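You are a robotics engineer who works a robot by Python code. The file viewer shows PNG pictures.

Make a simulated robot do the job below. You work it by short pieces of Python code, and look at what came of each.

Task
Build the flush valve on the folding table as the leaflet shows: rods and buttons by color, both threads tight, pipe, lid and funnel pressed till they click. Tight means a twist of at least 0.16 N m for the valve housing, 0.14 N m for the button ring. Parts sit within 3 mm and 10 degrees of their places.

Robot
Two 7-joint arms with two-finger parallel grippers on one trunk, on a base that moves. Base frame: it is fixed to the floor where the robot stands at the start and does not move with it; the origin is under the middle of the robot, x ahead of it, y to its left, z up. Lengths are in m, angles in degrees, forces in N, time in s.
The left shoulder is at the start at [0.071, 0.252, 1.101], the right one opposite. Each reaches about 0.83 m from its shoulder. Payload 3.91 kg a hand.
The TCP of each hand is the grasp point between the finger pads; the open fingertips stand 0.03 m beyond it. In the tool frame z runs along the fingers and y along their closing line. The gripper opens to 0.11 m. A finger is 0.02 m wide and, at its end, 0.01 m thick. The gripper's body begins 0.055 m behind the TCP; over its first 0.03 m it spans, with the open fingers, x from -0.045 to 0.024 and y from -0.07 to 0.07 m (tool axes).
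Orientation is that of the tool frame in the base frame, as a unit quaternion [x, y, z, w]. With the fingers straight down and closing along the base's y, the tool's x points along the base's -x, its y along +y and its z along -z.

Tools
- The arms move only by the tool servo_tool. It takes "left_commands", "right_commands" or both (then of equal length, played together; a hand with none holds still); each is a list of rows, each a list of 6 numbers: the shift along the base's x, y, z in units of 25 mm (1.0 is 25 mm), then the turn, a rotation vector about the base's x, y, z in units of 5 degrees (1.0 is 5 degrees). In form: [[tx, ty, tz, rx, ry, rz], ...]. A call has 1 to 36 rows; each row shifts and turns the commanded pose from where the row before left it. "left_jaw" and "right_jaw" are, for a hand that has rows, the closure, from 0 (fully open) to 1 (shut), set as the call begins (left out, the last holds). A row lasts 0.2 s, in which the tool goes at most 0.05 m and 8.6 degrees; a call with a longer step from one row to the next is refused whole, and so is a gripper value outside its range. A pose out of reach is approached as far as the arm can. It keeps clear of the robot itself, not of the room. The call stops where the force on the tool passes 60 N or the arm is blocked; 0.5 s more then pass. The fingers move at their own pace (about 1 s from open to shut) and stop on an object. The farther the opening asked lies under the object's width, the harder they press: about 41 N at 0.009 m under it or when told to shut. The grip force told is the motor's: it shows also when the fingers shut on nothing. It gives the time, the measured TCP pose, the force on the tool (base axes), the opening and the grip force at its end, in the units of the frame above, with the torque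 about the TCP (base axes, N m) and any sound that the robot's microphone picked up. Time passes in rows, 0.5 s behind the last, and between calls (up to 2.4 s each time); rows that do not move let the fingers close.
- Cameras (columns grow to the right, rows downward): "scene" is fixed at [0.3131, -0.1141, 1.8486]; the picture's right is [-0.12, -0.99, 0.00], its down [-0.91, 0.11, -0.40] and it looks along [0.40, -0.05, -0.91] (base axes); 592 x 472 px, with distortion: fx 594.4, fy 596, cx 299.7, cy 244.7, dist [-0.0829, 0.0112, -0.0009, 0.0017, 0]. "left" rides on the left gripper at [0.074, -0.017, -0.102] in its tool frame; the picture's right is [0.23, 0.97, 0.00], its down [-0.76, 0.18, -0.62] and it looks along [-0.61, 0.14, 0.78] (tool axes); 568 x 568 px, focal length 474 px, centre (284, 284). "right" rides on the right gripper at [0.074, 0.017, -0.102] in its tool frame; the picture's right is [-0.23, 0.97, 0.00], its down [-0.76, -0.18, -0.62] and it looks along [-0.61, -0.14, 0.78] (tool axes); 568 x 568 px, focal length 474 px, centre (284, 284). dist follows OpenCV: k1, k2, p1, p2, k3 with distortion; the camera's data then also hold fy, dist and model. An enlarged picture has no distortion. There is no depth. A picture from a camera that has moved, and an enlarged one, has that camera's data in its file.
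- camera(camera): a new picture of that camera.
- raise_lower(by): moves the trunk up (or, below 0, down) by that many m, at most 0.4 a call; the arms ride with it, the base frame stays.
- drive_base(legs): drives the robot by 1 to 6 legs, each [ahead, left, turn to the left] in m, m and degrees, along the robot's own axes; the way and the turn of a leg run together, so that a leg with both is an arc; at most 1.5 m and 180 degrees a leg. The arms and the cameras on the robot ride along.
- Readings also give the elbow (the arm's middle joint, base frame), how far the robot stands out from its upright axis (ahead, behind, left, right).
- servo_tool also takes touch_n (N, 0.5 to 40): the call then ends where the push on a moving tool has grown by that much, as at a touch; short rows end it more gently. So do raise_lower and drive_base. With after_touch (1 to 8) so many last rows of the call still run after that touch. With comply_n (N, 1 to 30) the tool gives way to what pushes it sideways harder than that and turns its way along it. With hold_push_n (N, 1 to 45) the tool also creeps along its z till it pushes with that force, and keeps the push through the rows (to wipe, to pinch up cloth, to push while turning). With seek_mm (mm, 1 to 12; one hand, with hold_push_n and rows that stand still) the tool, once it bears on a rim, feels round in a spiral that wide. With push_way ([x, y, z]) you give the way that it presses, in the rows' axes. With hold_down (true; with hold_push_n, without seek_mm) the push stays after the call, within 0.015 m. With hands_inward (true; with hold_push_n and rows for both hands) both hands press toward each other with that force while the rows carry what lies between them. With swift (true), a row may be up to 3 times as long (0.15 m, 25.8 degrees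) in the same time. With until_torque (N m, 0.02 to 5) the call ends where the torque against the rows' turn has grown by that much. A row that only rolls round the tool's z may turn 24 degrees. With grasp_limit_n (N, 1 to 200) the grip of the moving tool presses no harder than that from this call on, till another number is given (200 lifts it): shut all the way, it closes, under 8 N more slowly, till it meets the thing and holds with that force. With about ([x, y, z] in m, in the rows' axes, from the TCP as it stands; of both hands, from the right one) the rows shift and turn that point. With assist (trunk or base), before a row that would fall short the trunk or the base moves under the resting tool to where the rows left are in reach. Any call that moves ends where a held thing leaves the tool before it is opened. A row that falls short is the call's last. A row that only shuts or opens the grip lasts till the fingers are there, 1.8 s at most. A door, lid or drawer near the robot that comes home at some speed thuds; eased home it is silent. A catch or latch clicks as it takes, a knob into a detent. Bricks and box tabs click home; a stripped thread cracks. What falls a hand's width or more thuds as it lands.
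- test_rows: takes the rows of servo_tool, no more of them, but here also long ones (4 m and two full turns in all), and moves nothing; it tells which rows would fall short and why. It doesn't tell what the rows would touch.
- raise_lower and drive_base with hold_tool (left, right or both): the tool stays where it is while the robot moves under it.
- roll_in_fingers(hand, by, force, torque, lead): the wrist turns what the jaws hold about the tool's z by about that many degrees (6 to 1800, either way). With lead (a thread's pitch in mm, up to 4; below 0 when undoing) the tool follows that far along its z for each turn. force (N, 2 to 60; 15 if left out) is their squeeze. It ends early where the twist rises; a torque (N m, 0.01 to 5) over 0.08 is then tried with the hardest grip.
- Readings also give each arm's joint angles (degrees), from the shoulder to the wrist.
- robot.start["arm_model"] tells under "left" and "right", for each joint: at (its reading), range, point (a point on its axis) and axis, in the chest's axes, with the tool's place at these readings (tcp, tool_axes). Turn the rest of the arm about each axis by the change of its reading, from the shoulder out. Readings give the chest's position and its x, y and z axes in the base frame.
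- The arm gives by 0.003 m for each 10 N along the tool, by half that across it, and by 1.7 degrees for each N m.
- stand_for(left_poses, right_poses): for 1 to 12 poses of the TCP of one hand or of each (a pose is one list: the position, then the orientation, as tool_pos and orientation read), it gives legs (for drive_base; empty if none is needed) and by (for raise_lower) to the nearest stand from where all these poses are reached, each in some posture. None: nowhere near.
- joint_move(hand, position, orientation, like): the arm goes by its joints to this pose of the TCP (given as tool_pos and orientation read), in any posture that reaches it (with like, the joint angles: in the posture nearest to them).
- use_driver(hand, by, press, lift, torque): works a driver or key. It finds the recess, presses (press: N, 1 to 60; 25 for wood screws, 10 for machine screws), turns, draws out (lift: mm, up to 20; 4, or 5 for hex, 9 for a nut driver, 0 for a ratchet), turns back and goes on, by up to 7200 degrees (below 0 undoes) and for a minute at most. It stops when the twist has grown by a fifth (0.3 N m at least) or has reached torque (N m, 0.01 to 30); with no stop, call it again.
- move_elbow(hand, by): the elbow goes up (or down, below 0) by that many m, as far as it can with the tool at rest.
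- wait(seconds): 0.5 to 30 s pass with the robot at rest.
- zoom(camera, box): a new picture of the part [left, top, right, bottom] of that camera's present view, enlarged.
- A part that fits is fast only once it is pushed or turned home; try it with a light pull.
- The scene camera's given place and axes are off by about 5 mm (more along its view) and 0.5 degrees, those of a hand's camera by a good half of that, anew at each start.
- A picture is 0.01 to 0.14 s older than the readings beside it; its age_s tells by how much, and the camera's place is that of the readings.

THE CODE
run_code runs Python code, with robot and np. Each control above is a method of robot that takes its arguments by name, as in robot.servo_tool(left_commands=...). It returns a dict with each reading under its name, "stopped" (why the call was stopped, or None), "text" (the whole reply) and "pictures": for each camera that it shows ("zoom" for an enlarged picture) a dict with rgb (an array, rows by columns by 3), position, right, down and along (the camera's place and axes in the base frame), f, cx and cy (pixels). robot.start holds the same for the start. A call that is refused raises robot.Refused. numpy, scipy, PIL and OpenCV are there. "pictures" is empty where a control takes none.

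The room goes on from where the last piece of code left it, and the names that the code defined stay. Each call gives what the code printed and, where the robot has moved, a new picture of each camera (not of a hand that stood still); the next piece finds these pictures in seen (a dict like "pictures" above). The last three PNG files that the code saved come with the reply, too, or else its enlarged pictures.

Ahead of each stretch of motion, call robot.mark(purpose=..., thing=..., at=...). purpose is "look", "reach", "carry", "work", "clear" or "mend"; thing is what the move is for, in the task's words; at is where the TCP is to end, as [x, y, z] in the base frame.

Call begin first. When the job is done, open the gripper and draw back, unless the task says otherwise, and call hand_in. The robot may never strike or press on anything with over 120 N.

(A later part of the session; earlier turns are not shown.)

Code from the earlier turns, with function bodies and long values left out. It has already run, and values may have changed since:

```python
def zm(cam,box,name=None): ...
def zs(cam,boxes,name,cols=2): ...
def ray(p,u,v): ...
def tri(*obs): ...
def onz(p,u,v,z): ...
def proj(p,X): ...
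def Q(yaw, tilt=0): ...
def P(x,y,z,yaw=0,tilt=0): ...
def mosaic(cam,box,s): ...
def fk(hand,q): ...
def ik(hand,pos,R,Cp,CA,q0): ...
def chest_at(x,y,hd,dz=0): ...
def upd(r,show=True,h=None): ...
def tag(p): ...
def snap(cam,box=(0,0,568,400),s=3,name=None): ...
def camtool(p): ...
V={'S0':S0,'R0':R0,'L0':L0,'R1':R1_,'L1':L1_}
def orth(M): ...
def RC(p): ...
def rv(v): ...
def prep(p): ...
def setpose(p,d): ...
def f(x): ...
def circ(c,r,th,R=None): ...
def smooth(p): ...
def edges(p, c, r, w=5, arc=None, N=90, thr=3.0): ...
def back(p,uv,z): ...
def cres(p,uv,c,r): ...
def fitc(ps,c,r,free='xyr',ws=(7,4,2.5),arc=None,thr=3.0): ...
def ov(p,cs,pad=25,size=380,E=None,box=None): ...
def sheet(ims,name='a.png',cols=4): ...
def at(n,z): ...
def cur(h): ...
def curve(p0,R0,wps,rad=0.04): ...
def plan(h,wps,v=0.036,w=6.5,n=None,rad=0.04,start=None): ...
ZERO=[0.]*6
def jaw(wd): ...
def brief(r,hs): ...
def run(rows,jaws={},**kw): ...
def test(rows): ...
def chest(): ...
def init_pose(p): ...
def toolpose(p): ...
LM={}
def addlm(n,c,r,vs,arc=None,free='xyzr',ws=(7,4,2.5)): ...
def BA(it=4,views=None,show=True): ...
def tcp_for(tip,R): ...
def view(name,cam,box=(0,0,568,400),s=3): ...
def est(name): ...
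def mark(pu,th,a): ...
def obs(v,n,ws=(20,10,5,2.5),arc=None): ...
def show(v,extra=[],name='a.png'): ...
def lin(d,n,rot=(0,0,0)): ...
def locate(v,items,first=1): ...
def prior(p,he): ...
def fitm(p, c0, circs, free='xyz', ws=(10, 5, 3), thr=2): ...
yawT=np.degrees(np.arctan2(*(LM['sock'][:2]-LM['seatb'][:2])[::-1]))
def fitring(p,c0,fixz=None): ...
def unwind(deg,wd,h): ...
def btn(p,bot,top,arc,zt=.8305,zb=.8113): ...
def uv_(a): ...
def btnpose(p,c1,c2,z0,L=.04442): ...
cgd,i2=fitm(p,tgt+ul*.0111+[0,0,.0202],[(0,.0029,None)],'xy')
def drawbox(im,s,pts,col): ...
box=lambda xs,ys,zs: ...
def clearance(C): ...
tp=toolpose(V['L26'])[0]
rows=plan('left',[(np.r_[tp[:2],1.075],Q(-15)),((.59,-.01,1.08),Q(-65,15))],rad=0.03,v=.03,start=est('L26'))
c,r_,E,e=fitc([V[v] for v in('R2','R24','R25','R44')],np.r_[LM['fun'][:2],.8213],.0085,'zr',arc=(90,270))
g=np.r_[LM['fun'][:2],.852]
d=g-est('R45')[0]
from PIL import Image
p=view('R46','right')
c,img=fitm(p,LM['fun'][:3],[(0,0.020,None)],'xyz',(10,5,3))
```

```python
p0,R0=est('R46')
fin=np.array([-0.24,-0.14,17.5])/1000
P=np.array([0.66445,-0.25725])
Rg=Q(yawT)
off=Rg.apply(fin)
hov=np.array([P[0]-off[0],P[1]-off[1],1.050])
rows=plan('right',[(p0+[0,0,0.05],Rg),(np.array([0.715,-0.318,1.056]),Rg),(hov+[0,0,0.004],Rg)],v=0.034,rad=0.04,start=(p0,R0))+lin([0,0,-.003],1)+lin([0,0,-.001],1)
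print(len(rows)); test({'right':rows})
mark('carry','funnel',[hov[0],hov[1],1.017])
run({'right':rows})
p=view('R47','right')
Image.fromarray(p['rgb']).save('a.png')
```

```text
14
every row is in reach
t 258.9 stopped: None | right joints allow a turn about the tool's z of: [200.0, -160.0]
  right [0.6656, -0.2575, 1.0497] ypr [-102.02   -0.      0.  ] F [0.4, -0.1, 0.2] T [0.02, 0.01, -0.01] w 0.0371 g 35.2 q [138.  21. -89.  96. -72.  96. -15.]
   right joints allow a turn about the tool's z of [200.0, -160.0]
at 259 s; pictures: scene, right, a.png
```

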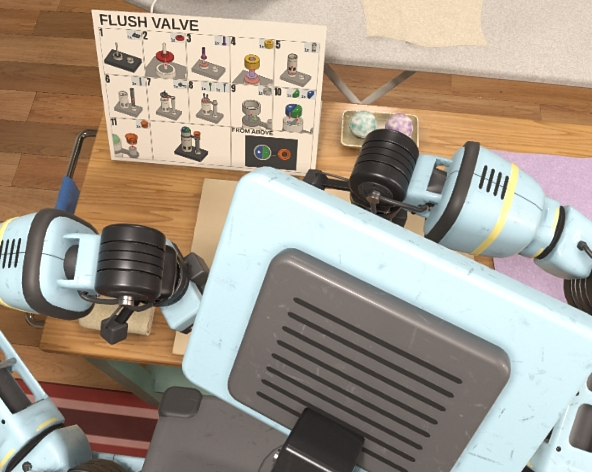

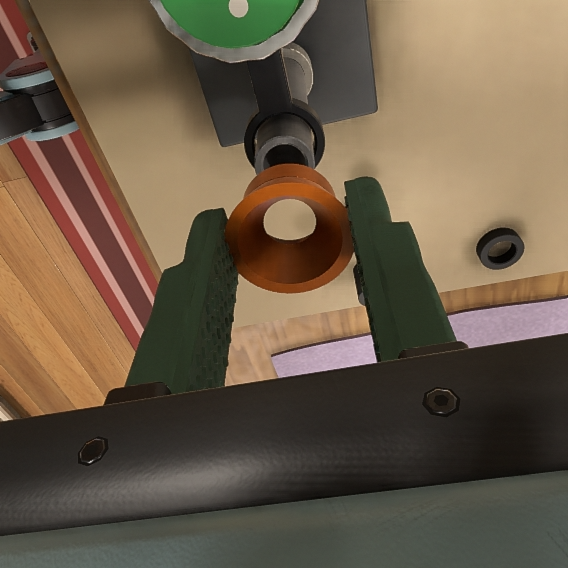

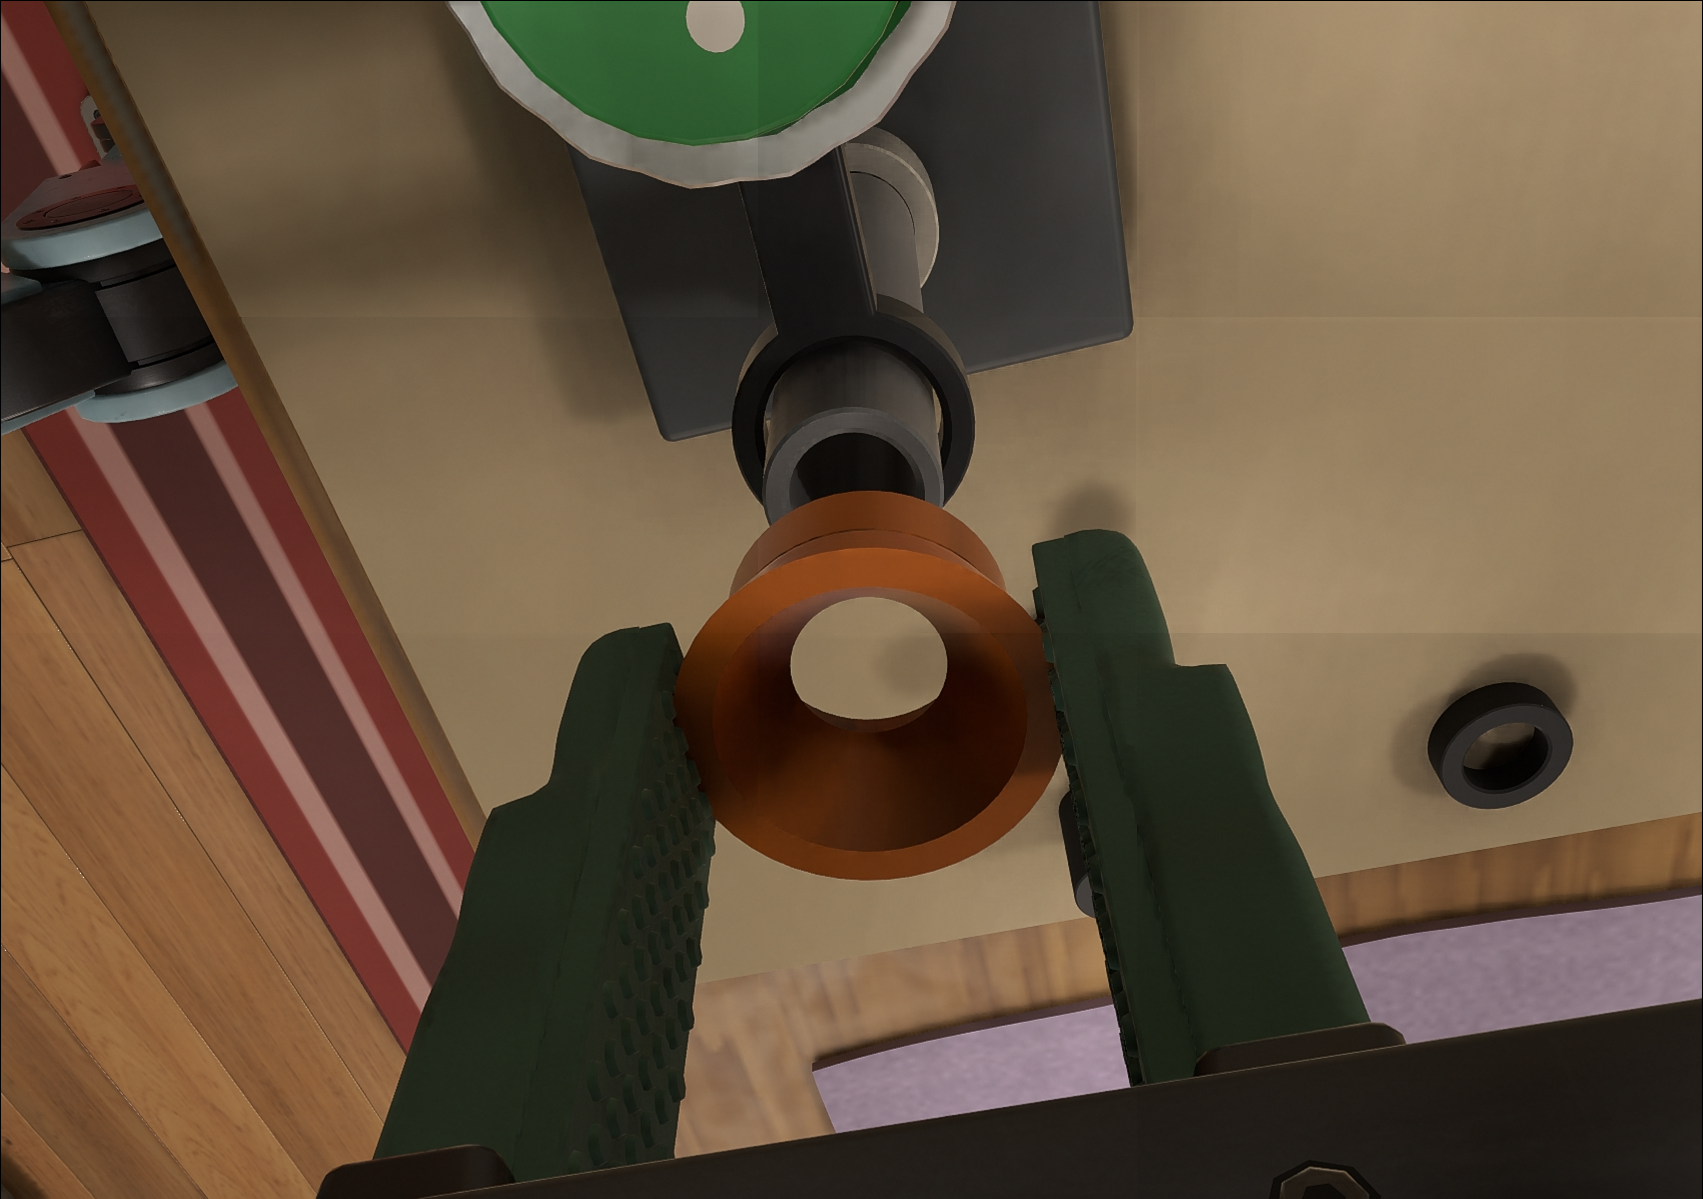

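```python
LM['gd2']=np.r_[cgd,0.0029]
locate('R47',['hold',('Pi',(0,160)),('sock',(-20,60))],1)
tp,Rt=toolpose(V['R47']);print(tp,Rt.round(4))
p=V['R47']
c1,i1=fitm(p,LM['Pi'][:3],[(0,0.0084,(0,160))],'xy',(6,4,2.5))
c2,i2=fitm(p,cgd,[(0,0.0029,(200,330))],'xy',(10,5,2.5))
c3,i3=fitm(p,tp+Rt@fin,[(0,0.020,None)],'xyz',(8,4,2.5))
c4,i4=fitm(p,tp+Rt@(fin+[0,0,0.0123]),[(0,0.0085,(-20,180))],'xy',(8,4,2.5))
print('pipe - funnel',(c1-c3)*1000,(c1-c4)*1000,'dot err',(c2-cgd)*1000)
show('R47',[i1,i2,i3,i4])
```

```text
worst [(16.3, ('R47', 'sock')), (2.6, ('prior', 'R47')), (1.2, ('R47', 'Pi')), (0.3, ('R47', 'hold'))]
R47 tcp-reading mm [ 0.58 -0.4  -0.09] [ 0.7  0.3 -0.9 -0.3  0.1  0.6 -0.2  0.1  0.1]
[ 0.6662 -0.2579  1.0496] [[ 0.2097  0.9778 -0.0005]
 [ 0.9778 -0.2097  0.0012]
 [ 0.0011 -0.0007 -1.    ]]
fit [ 664.48 -257.06  976.35] in tool [ 0.39 -1.79 73.26] res 0.012
fit [ 676.89 -199.63  993.9 ] in tool [59.16 -1.71 55.77] res 0.002
fit [ 665.97 -258.13 1031.99] in tool [-0.29 -0.15 17.62] res 0.026
fit [ 665.92 -258.23 1019.81] in tool [-0.41 -0.17 29.8 ] res 0.003
pipe - funnel [ -1.4865   1.0681 -55.643 ] [ -1.4331   1.1673 -43.4597] dot err [-0.2958  0.0949  0.    ]
at 259 s; pictures: a.png
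```

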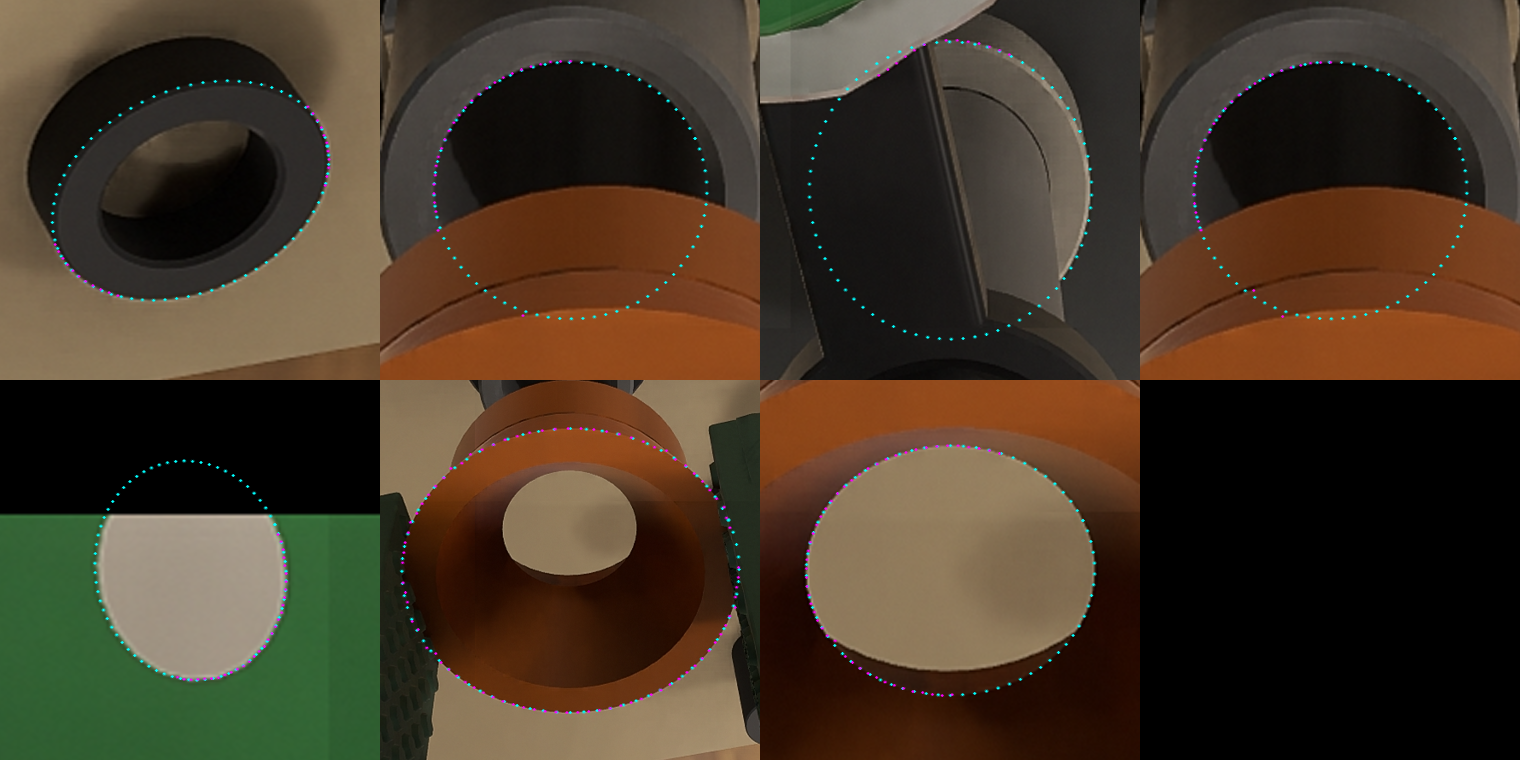

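```python
mark('carry','funnel',[0.6647,-0.2570,1.008])
rows=lin([-.0007,.0005,-.008],1)+lin([-.0006,.0004,-.011],1)+lin([0,0,-.006],1)+lin([0,0,-.003],1)
run({'right':rows})
p=view('R48','right')
locate('R48',['hold',('sock',(-110,-10))],1)
tp,Rt=toolpose(p);print(tp)
c3,i3=fitm(p,tp+Rt@fin,[(0,0.020,None)],'xyz',(8,4,2.5))
d=P-c3[:2];print('off',d*1000)
show('R48',[i3])
if np.linalg.norm(d)<0.001:
    rows=lin([d[0]*.7,d[1]*.7,-.003],1)+lin([0,0,-.016],8)
    run({'right':rows},touch_n=7,comply_n=2)
    Image.fromarray(view('R49','right')['rgb']).save('b.png')
```

```text
t 260.0 stopped: None | right joints allow a turn about the tool's z of: [200.0, -160.0]
  right [0.6641, -0.2546, 1.0209] ypr [-102.02   -0.      0.  ] F [-0.8, -0.9, 0.8] T [0.0, -0.01, 0.01] w 0.0371 g 34.5 q [136.  22. -90.  98. -75.  94. -14.]
   right joints allow a turn about the tool's z of [200.0, -160.0]
worst [(5.3, ('prior', 'R48')), (0.4, ('R48', 'sock')), (0.1, ('R48', 'hold'))]
R48 tcp-reading mm [-0.51 -1.12  0.47] [ 0.4 -0.2 -1.   0.3  0.  -0.3 -0.9  0.4  0.5]
[ 0.6636 -0.2557  1.0214]
fit [ 663.4  -255.94 1003.79] in tool [-0.26 -0.14 17.58] res 0.022
off [ 1.0474 -1.3101]
at 260 s; pictures: scene, right, a.png
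```

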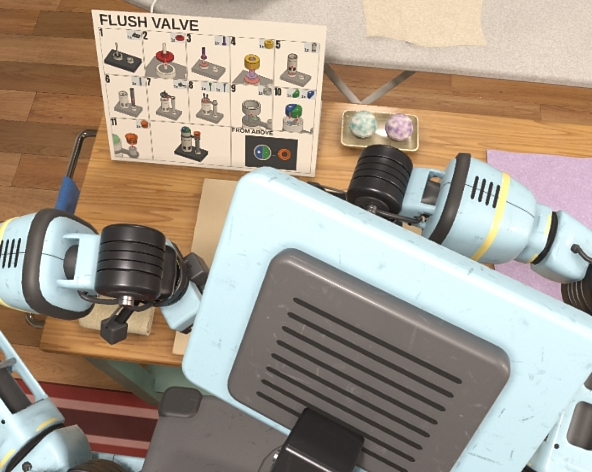

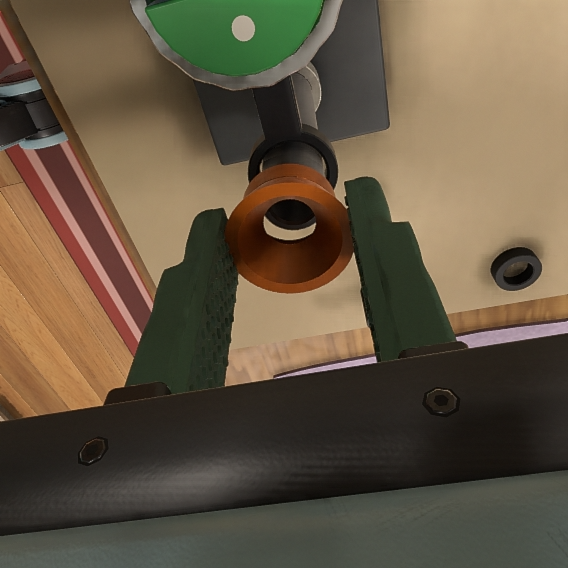

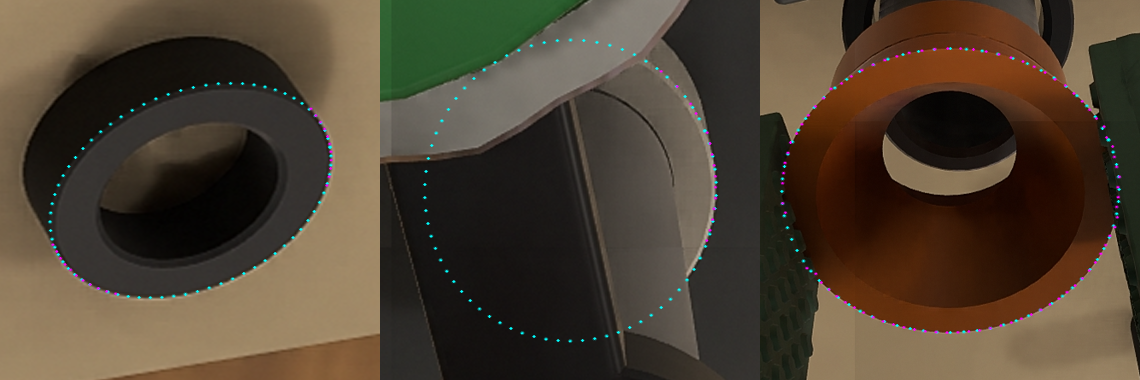

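```python
LM['gd2']=np.r_[c2,0.0029]
p=view('R48','right')
locate('R48',['hold','gd2',('sock',(-110,-40))],2)
tp,Rt=toolpose(p);print(tp)
c3,i3=fitm(p,tp+Rt@fin,[(0,0.020,None)],'xyz',(8,4,2.5))
c1,i1=fitm(p,LM['Pi'][:3],[(0,0.0084,(120,240))],'xy',(6,4,2.5),thr=1)
d=P-c3[:2];print('off',d*1000,(c1-c3)*1000)
show('R48',[i3,i1])
```

```text
no gd2
worst [(5.3, ('prior', 'R48')), (0.2, ('R48', 'hold')), (0.2, ('R48', 'sock'))]
R48 tcp-reading mm [-0.51 -1.13  0.46] [ 0.4 -0.2 -1.   0.3 -0.  -0.3 -0.9  0.4  0.4]
[ 0.6636 -0.2557  1.0214]
fit [ 663.4  -255.95 1003.77] in tool [-0.27 -0.14 17.59] res 0.026
fit [ 664.68 -257.    976.35] in tool [-1.05  1.32 45.02] res 0.043
off [ 1.0464 -1.2992] [  1.2731  -1.0496 -27.4252]
at 260 s; pictures: a.png
```

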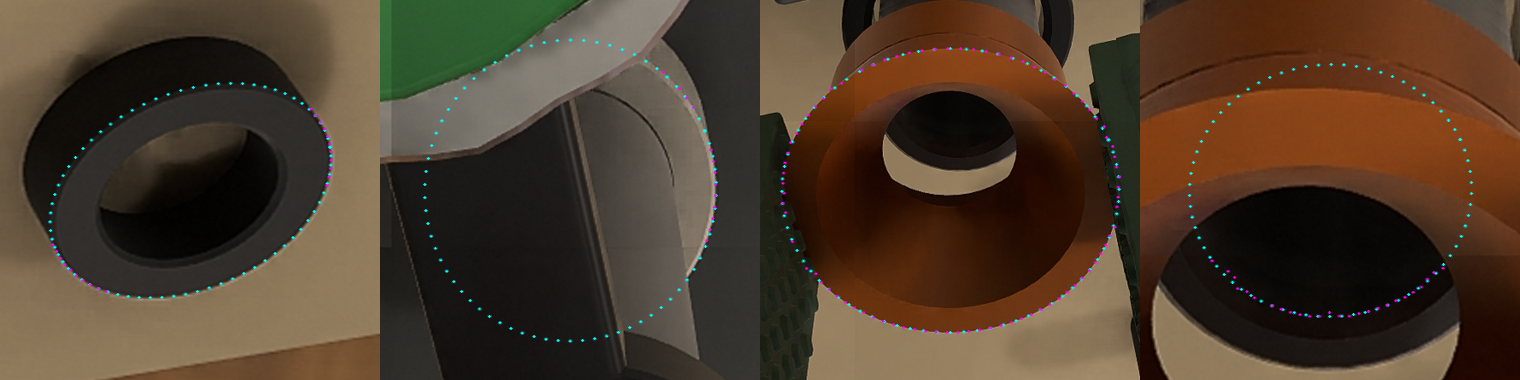

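```python
run({'right':lin([.0008,-.0008,-.003],2)})
p=view('R49','right')
locate('R49',['hold',('sock',(-110,-40))],1)
tp,Rt=toolpose(p);print(tp)
c3,i3=fitm(p,tp+Rt@fin,[(0,0.020,None)],'xyz',(8,4,2.5))
c1,i1=fitm(p,LM['Pi'][:3],[(0,0.0084,(120,240))],'xy',(6,4,2.5),thr=1)
d=(P+c1[:2])/2-c3[:2];print('off',d*1000,(c1-c3)*1000)
show('R49',[i3,i1])
if np.linalg.norm(d)<0.0009:
    run({'right':lin([d[0]*.6,d[1]*.6,-.002],1)+lin([0,0,-.014],7)},touch_n=7,comply_n=2)
    Image.fromarray(view('R50','right')['rgb']).save('b.png')
```

```text
t 260.7 stopped: None | right joints allow a turn about the tool's z of: [200.0, -160.0]
  right [0.6641, -0.2574, 1.0195] ypr [-102.02   -0.      0.  ] F [0.8, -0.3, 0.2] T [-0.02, -0.02, -0.05] w 0.0371 g 34.6 q [135.  22. -90.  98. -75.  93. -14.]
   right joints allow a turn about the tool's z of [200.0, -160.0]
worst [(4.0, ('prior', 'R49')), (0.5, ('R49', 'sock')), (0.3, ('R49', 'hold'))]
R49 tcp-reading mm [ 0.32  0.92 -0.41] [ 0.6 -0.2 -1.  -0.3 -0.1 -0.6  0.1  0.4  0.5]
[ 0.6644 -0.2565  1.0191]
fit [ 664.23 -256.7  1001.48] in tool [-0.28 -0.15 17.61] res 0.018
fit [ 664.47 -257.44  976.35] in tool [-0.97  0.25 42.74] res 0.032
off [ 0.2368 -0.6409] [  0.2488  -0.7365 -25.1327]
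t 263.1 stopped: stopped in row 8 (right hand): the force on the tool changed by as much as was asked; the commanded pose now lies on the row's line, as far along as the tool got | right joints allow a turn about the tool's z of: [200.0, -160.0] / heard: snap / stopped in row 8 (right hand): the force on the tool changed by as much as was asked; the commanded pose now lies on the row's line, as far along as the tool got
  right [0.6659, -0.2571, 1.0065] ypr [-102.02   -0.      0.  ] F [0.5, 0.2, -0.3] T [0.01, -0.05, 0.02] w 0.0371 g 34.2 q [134.  22. -91.  99. -76.  92. -13.]
   right joints allow a turn about the tool's z of [200.0, -160.0]
at 263 s; pictures: scene, right, a.png, b.png
```

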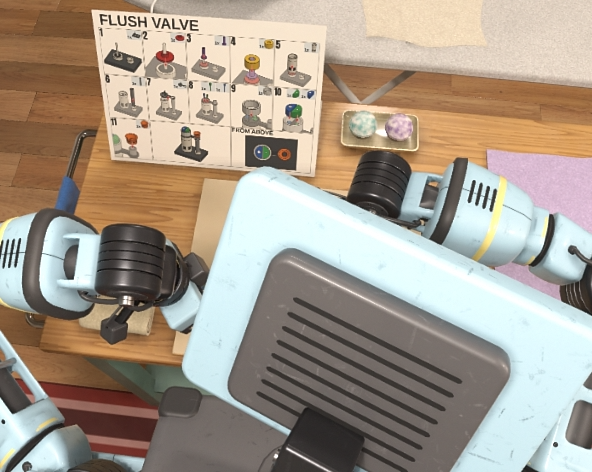

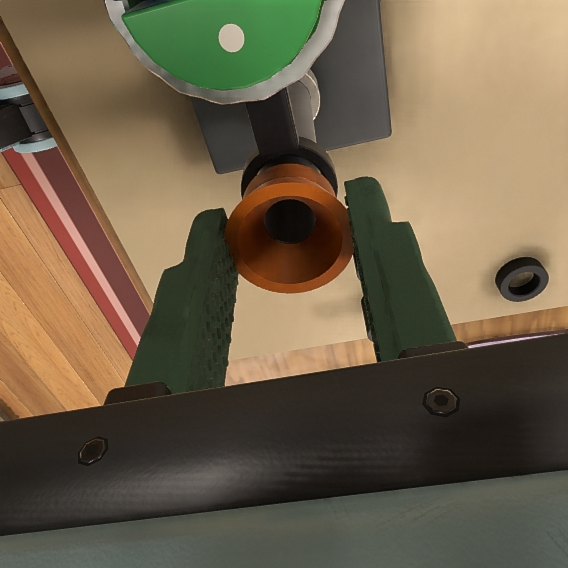

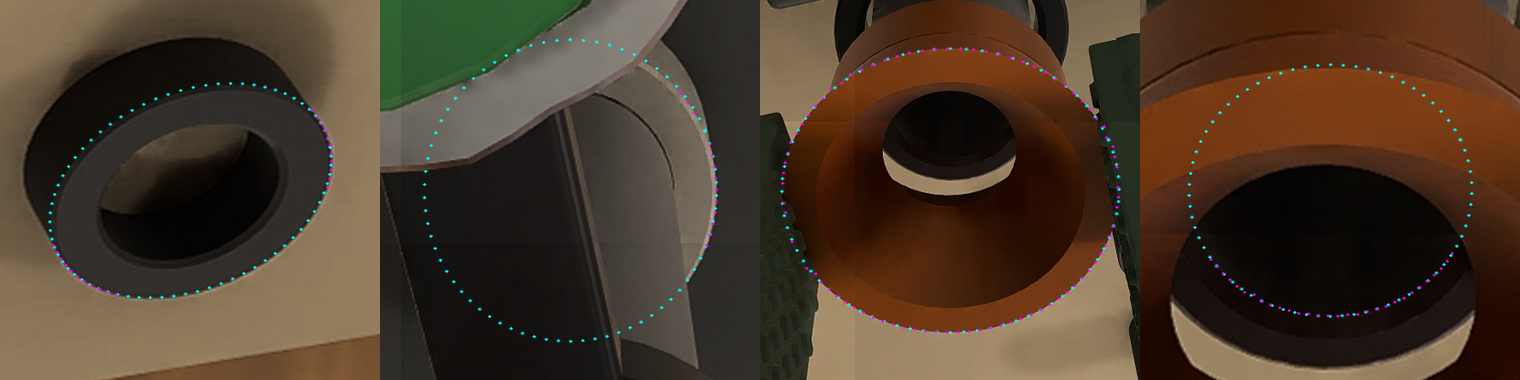

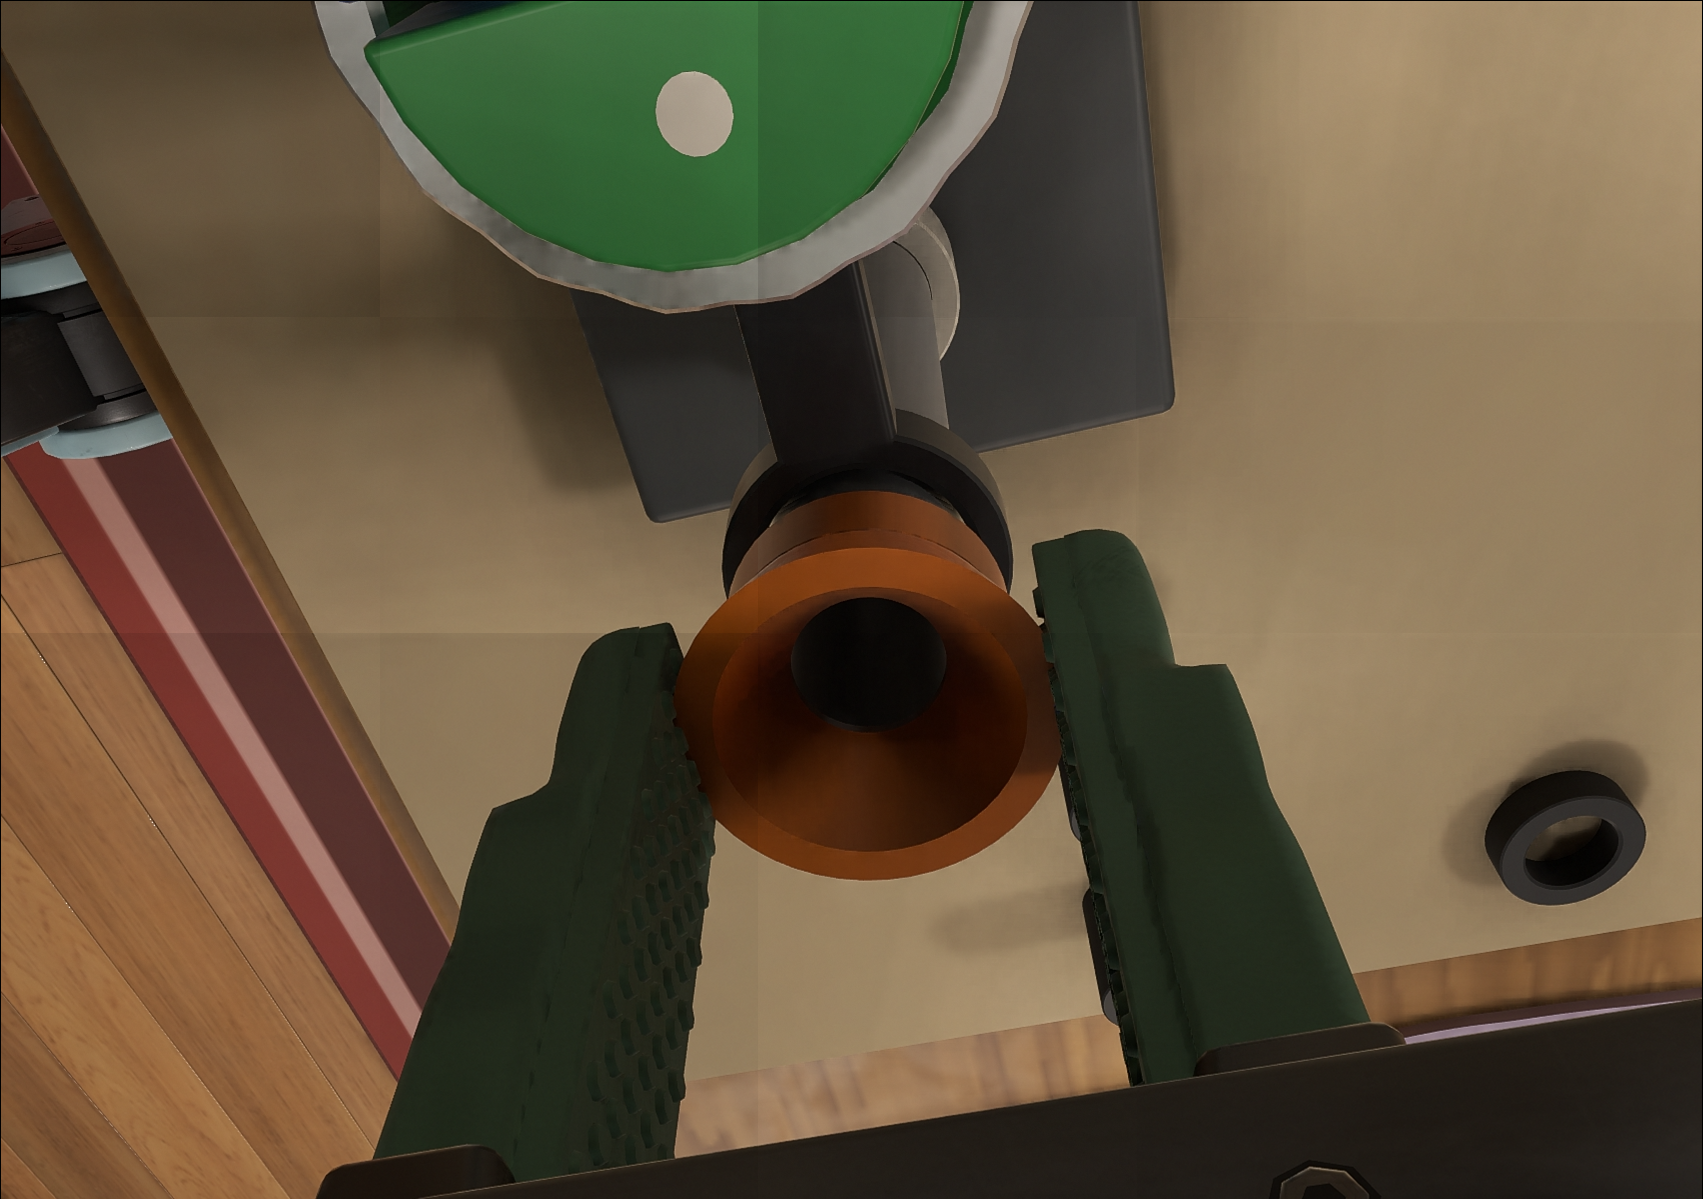

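```python
mark('work','funnel',[0.6647,-0.2572,1.007])
run({'right':lin([0,0,.0018],2)+[ZERO]*2})
p=view('R51','right')
locate('R51',['hold',('sock',(-110,-50))],1)
tp,Rt=toolpose(p);print(tp)
c3,i3=fitm(p,tp+Rt@fin,[(0,0.020,None)],'xyz',(8,4,2.5))
c2b,i2=fitm(p,cgd,[(0,0.0029,None)],'xy',(10,5,2.5))
show('R51',[i3,i2])
```

```text
t 264.0 stopped: None | right joints allow a turn about the tool's z of: [200.0, -160.0] / heard: pop
  right [0.6643, -0.2563, 1.0076] ypr [-102.02   -0.      0.  ] F [0.9, 0.4, -1.1] T [0.01, -0.01, 0.02] w 0.0371 g 34.5 q [134.  22. -91.  99. -76.  93. -14.]
   right_mean force [0.3, -0.02, -0.4]
   right joints allow a turn about the tool's z of [200.0, -160.0]
worst [(7.7, ('prior', 'R51')), (0.1, ('R51', 'hold')), (0.0, ('R51', 'sock'))]
R51 tcp-reading mm [ 0.31 -1.18  0.81] [ 0.2 -0.  -1.1 -0.9  0.9 -0.9 -0.5  0.2  0.6]
[ 0.6646 -0.2575  1.0084]
fit [ 664.43 -257.7   990.82] in tool [-0.27 -0.13 17.58] res 0.017
fit [ 677.02 -199.79  993.9 ] in tool [59.01  0.01 14.52] res 0.052
at 264 s; pictures: scene, a.png
```

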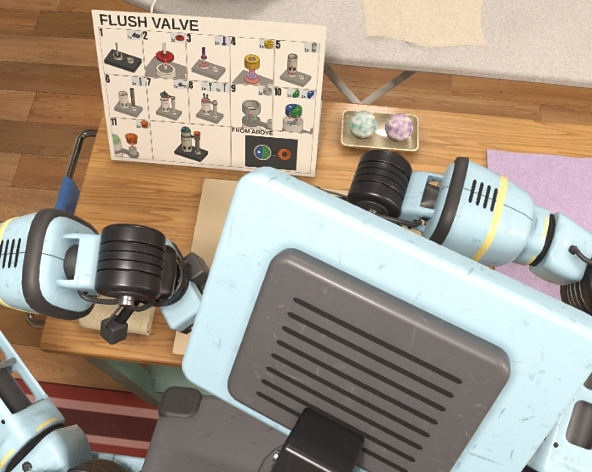

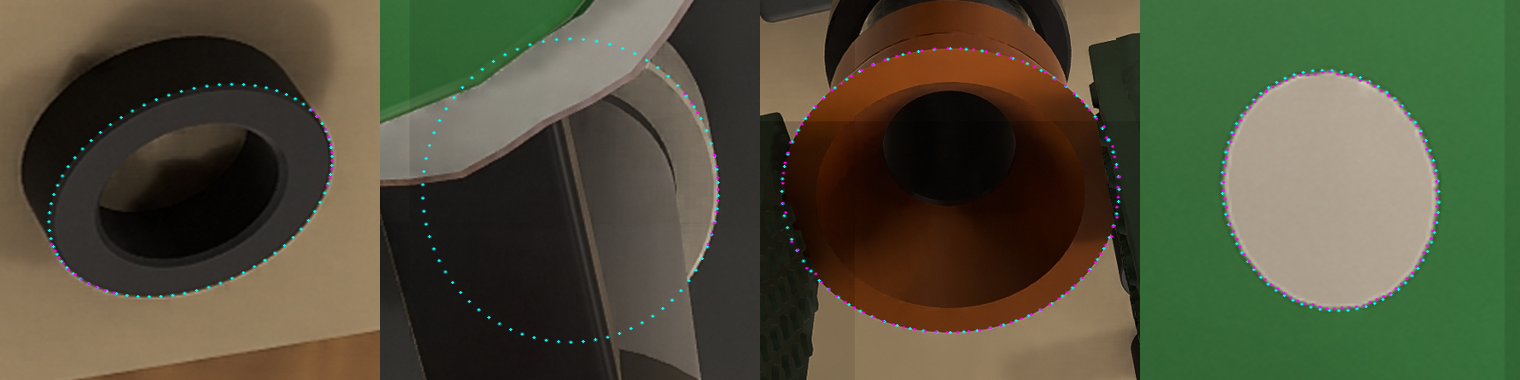

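```python
ims=[]
for n in ['R49','R50','R51']:
    p=V[n]
    for c,r in [(LM['sock'][:3],110),(np.array([0.6645,-0.2573,0.9775]),110)]:
        uv=proj(p,np.array([c]))[0].astype(int)
        im=p['rgb'][uv[1]-r:uv[1]+r,uv[0]-r:uv[0]+r].astype(float)
        im=(255*(im/255)**0.55).astype(np.uint8)
        ims.append(np.array(Image.fromarray(im).resize((520,520),Image.LANCZOS)))
Image.fromarray(np.vstack([np.hstack(ims[0::2]),np.hstack(ims[1::2])])).save('a.png')
p=zm('right',[265,55,345,135],'b.png')
p=zm('right',[240,170,340,270])
Image.fromarray((255*(p['rgb']/255.)**0.45).astype(np.uint8)).save('c.png')
```

```text
at 264 s; pictures: a.png, b.png, c.png
```

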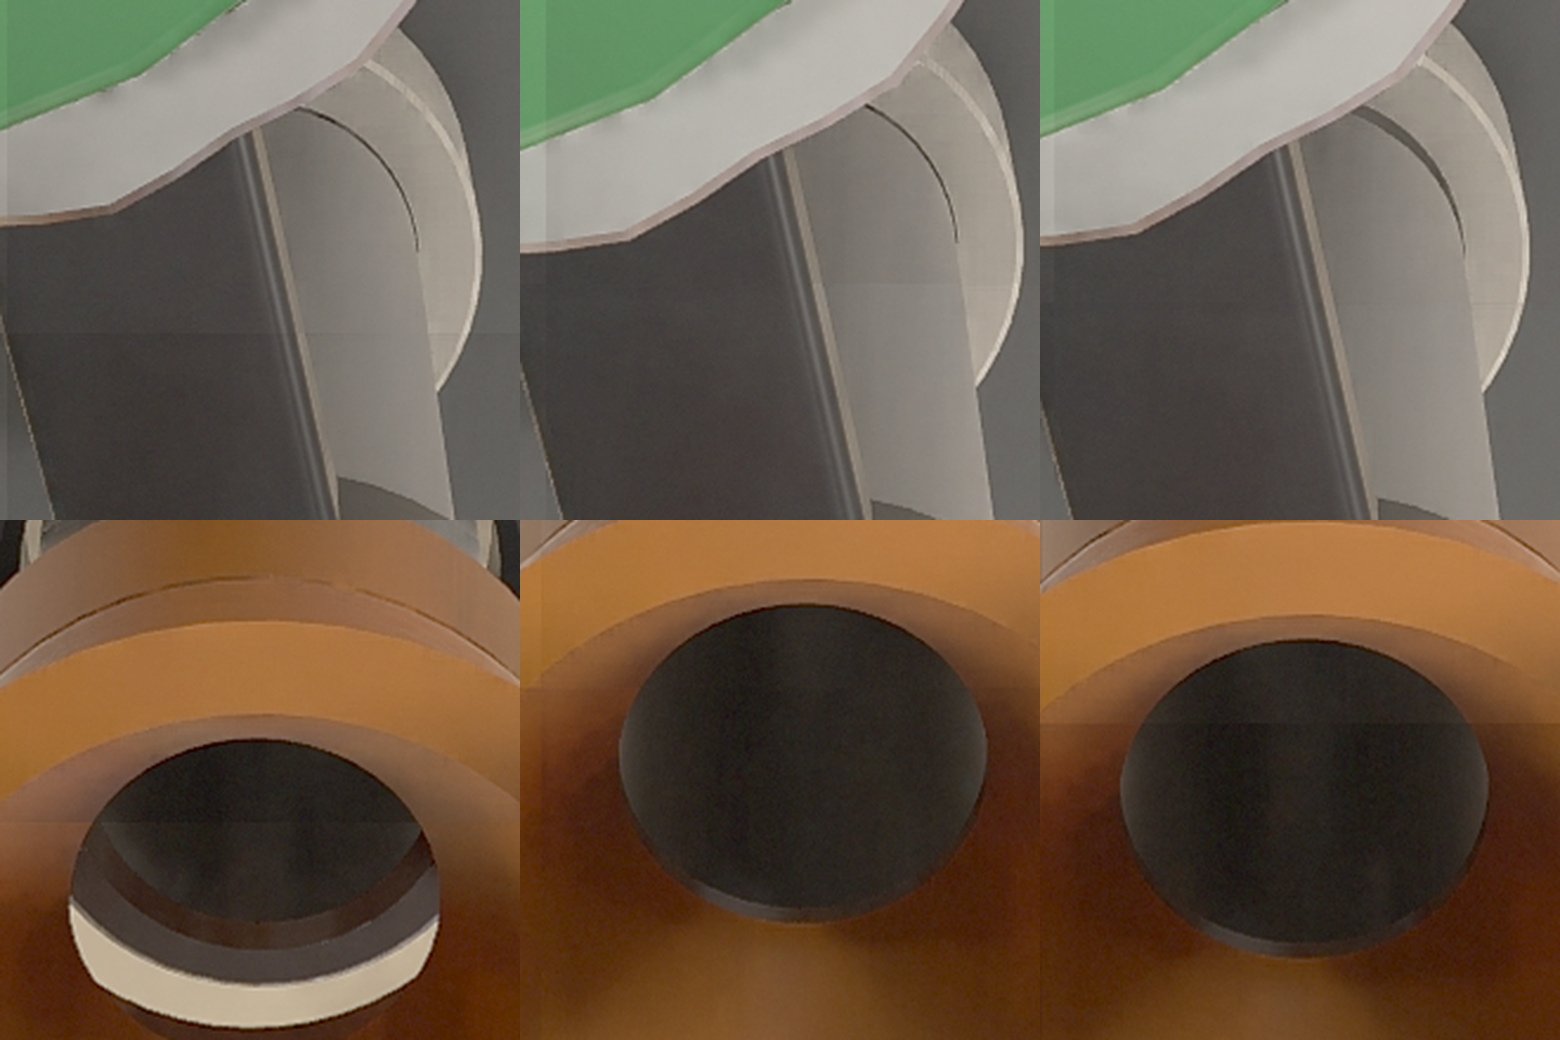

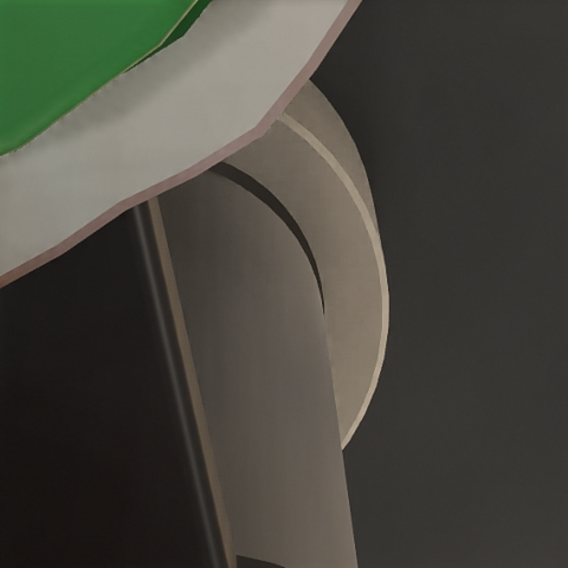

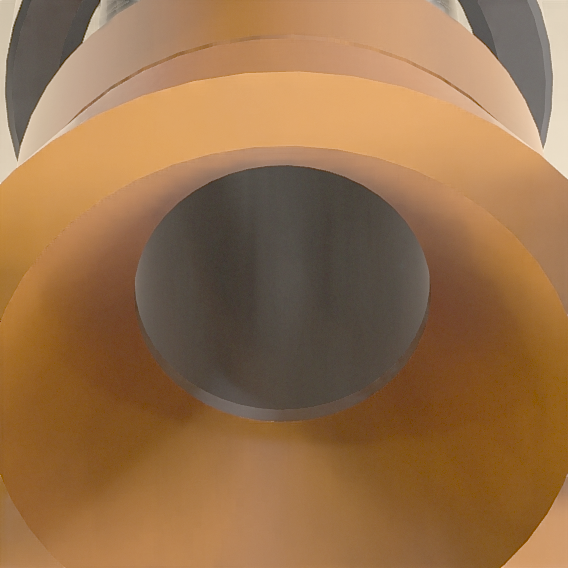

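```python
print(LM['pipei'],LM['pipeo'],LM['Pi'],LM['Po'],LM['sock'])
L=LM['pipei'][2]-0.8113
print('pipe length',L,'spigot in socket',L-(LM['Pi'][2]-LM['sock'][2]))
locate('R50',['hold',('sock',(-110,-50))],1);print(est('R50')[0],est('R51')[0])
```

```text
[ 0.7665 -0.4689  0.9507  0.0084] [ 0.7665 -0.4688  0.9513  0.0119] [ 0.6645 -0.2571  0.9763  0.0084] [ 0.6644 -0.2574  0.977   0.0117] [ 0.6645 -0.2574  0.8541  0.017 ]
pipe length 0.13944755544321352 spigot in socket 0.01717644243525729
worst [(4.0, ('prior', 'R50')), (0.2, ('R50', 'hold')), (0.2, ('R50', 'sock'))]
R50 tcp-reading mm [-1.11 -0.15 -0.07] [ 0.1  0.3 -1.  -0.7  0.3  0.3 -0.2  0.4  0.4]
[ 0.6648 -0.2573  1.0064] [ 0.6646 -0.2575  1.0084]
at 264 s; pictures: none, as the robot has not moved
```

```python
mark('mend','pipe',[0.6647,-0.2573,1.0064])
run({'right':lin([0,0,.006],2)})
r=run({'right':lin([0,0,-.016],8)},touch_n=14,comply_n=2)
p=view('R52','right')
locate('R52',['hold',('sock',(-110,-50))],1)
tp,Rt=toolpose(p);print(tp)
c3,i3=fitm(p,tp+Rt@fin,[(0,0.020,None)],'xyz',(8,4,2.5))
p=zm('right',[265,55,345,135],'b.png')
p=zm('right',[240,170,340,270])
Image.fromarray((255*(p['rgb']/255.)**0.45).astype(np.uint8)).save('c.png')
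```

```text
t 264.7 stopped: None | right joints allow a turn about the tool's z of: [200.0, -160.0]
  right [0.6641, -0.2569, 1.0154] ypr [-102.02   -0.09    0.07] F [0.0, 0.0, 0.0] T [-0.03, 0.01, 0.0] w 0.0371 g 33.8 q [135.  22. -90.  98. -76.  93. -14.]
   right joints allow a turn about the tool's z of [200.0, -160.0]
t 266.9 stopped: stopped in row 8 (right hand): the force on the tool changed by as much as was asked; the commanded pose now lies on the row's line, as far along as the tool got | right joints allow a turn about the tool's z of: [200.0, -160.0] / stopped in row 8 (right hand): the force on the tool changed by as much as was asked; the commanded pose now lies on the row's line, as far along as the tool got
  right [0.6656, -0.2567, 1.0066] ypr [-102.02   -0.      0.  ] F [0.7, 0.1, -0.7] T [-0.02, 0.04, -0.03] w 0.0371 g 34.2 q [134.  22. -90.  99. -76.  93. -14.]
   right joints allow a turn about the tool's z of [200.0, -160.0]
worst [(3.4, ('prior', 'R52')), (0.3, ('R52', 'hold')), (0.2, ('R52', 'sock'))]
R52 tcp-reading mm [ 0.17 -0.3  -0.34] [ 0.2  0.3 -1.2 -0.6 -0.7  0.2 -0.4  0.1  0.5]
[ 0.6658 -0.257   1.0063]
fit [ 665.6  -257.11  988.85] in tool [-0.15 -0.13 17.41] res 0.031
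at 267 s; pictures: scene, b.png, c.png
```

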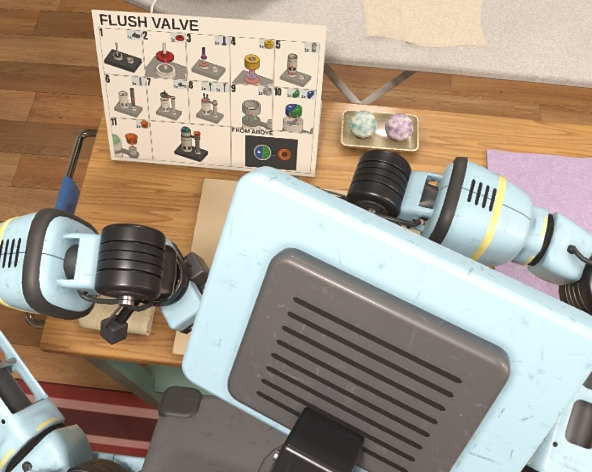

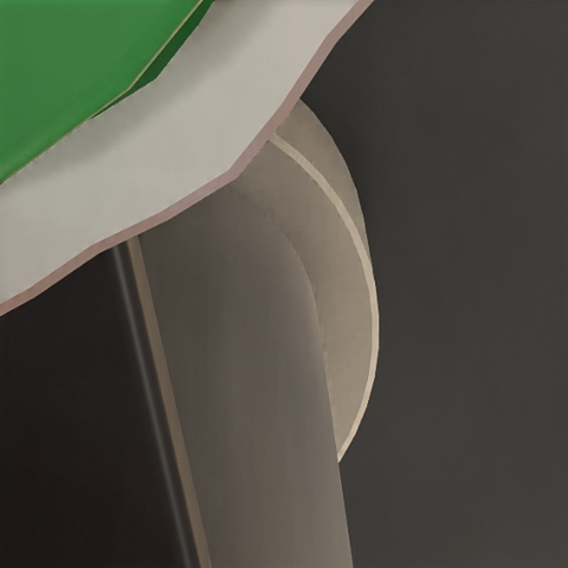

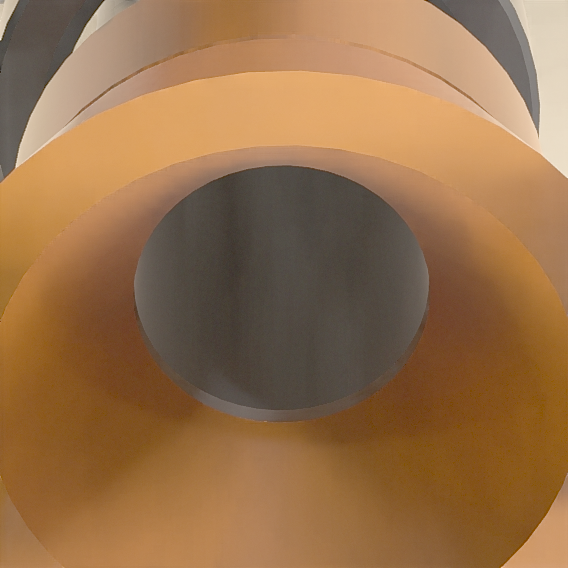

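```python
import linecache
print(r['text'])
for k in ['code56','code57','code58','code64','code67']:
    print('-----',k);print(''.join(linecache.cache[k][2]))
```

```text
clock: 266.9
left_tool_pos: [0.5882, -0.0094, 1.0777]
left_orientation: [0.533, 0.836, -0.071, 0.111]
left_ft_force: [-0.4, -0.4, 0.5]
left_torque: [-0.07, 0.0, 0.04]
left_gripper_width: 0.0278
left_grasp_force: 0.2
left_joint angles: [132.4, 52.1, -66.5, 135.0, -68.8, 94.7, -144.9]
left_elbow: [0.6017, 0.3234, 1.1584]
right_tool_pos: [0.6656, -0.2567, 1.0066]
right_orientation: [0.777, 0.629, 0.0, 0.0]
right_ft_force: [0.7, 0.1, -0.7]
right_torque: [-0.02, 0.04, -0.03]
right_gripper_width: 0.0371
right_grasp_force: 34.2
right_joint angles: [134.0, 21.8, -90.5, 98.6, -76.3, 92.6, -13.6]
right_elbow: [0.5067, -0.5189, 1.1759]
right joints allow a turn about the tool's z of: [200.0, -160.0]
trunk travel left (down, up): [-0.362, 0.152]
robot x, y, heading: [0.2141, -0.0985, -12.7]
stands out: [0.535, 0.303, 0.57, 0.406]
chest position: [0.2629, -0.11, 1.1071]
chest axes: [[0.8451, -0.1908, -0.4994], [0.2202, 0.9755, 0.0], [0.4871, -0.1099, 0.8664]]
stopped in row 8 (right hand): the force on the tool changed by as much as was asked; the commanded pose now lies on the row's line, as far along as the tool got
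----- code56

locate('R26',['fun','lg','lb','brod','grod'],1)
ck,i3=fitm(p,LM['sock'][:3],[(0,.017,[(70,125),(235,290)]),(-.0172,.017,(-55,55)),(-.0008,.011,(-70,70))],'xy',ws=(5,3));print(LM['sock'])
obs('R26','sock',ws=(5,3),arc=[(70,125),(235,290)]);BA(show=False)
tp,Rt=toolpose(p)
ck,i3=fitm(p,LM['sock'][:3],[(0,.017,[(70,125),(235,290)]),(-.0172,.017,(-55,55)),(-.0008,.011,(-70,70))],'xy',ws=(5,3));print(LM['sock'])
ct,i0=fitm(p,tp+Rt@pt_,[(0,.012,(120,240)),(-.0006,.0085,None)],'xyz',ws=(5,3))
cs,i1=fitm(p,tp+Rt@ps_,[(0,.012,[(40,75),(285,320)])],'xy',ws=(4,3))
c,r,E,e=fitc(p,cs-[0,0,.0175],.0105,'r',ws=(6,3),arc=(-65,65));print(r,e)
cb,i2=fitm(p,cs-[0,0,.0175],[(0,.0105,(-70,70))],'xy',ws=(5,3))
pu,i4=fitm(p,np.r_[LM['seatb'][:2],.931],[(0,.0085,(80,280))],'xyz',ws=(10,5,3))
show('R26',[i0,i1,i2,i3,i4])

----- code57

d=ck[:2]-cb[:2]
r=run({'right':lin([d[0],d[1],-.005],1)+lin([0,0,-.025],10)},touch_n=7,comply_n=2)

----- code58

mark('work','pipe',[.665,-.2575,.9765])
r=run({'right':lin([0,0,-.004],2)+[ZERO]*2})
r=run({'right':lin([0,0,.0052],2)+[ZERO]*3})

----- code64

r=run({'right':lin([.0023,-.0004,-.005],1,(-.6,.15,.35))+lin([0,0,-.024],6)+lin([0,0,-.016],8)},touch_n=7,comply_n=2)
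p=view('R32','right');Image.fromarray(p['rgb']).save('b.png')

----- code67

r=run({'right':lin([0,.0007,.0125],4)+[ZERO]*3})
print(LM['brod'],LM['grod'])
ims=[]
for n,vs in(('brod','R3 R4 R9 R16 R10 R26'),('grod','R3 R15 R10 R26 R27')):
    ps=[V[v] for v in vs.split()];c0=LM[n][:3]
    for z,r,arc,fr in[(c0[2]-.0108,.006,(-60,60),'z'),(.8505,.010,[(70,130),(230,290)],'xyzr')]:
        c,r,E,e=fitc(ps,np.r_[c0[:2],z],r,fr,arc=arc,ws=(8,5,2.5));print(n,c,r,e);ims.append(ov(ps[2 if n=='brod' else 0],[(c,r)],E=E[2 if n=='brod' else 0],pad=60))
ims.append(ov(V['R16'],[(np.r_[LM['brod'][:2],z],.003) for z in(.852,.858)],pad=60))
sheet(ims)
at 267 s; pictures: none, as the robot has not moved
```

```python
mark('mend','pipe',[0.6647,-0.2573,1.034])
run({'right':lin([-.0005,-.0001,.005],1)+lin([-.0002,0,.018],2)+lin([0,0,.004],1)+lin([0,0,.001],1)})
p=view('R53','right')
locate('R53',['hold',('sock',(-110,-40))],1)
tp,Rt=toolpose(p);print(tp)
c3,i3=fitm(p,tp+Rt@fin,[(0,0.020,None)],'xyz',(8,4,2.5))
c4,i4=fitm(p,c3-[0,0,0.0122],[(0,0.0085,(-100,100))],'xy',(8,4,2.5))
c2b,i2=fitm(p,cgd,[(0,0.0029,None)],'xy',(10,5,2.5))
sh=c3-[0,0,0.9888-0.8545]
i5=ov(p,[(sh,0.012),(sh-[0,0,.0175],.0105),(LM['sock'][:3],.011)])
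show('R53',[i3,i4,i2,i5])
pz=zm('right',[260,45,340,125],'b.png')
```

```text
t 268.2 stopped: None | right joints allow a turn about the tool's z of: [200.0, -160.0]
  right [0.6644, -0.2566, 1.0345] ypr [-102.02   -0.      0.  ] F [-0.3, -0.1, -0.5] T [0.02, 0.01, -0.03] w 0.0371 g 34.1 q [136.  22. -89.  97. -74.  95. -14.]
   right joints allow a turn about the tool's z of [200.0, -160.0]
worst [(8.2, ('prior', 'R53')), (0.5, ('R53', 'hold')), (0.0, ('R53', 'sock'))]
R53 tcp-reading mm [ 0.64 -0.46 -0.74] [ 0.6  0.2 -1.2 -1.7  1.  -0.1  0.   0.4  0.7]
[ 0.665  -0.2571  1.0338]
fit [ 664.86 -257.19 1016.3 ] in tool [-0.18 -0.14 17.46] res 0.033
fit [ 664.77 -257.35 1004.1 ] in tool [-0.37 -0.19 29.66] res 0.004
fit [ 677.09 -199.65  993.9 ] in tool [58.62 -0.27 39.92] res 0.041
at 268 s; pictures: scene, right, a.png, b.png
```

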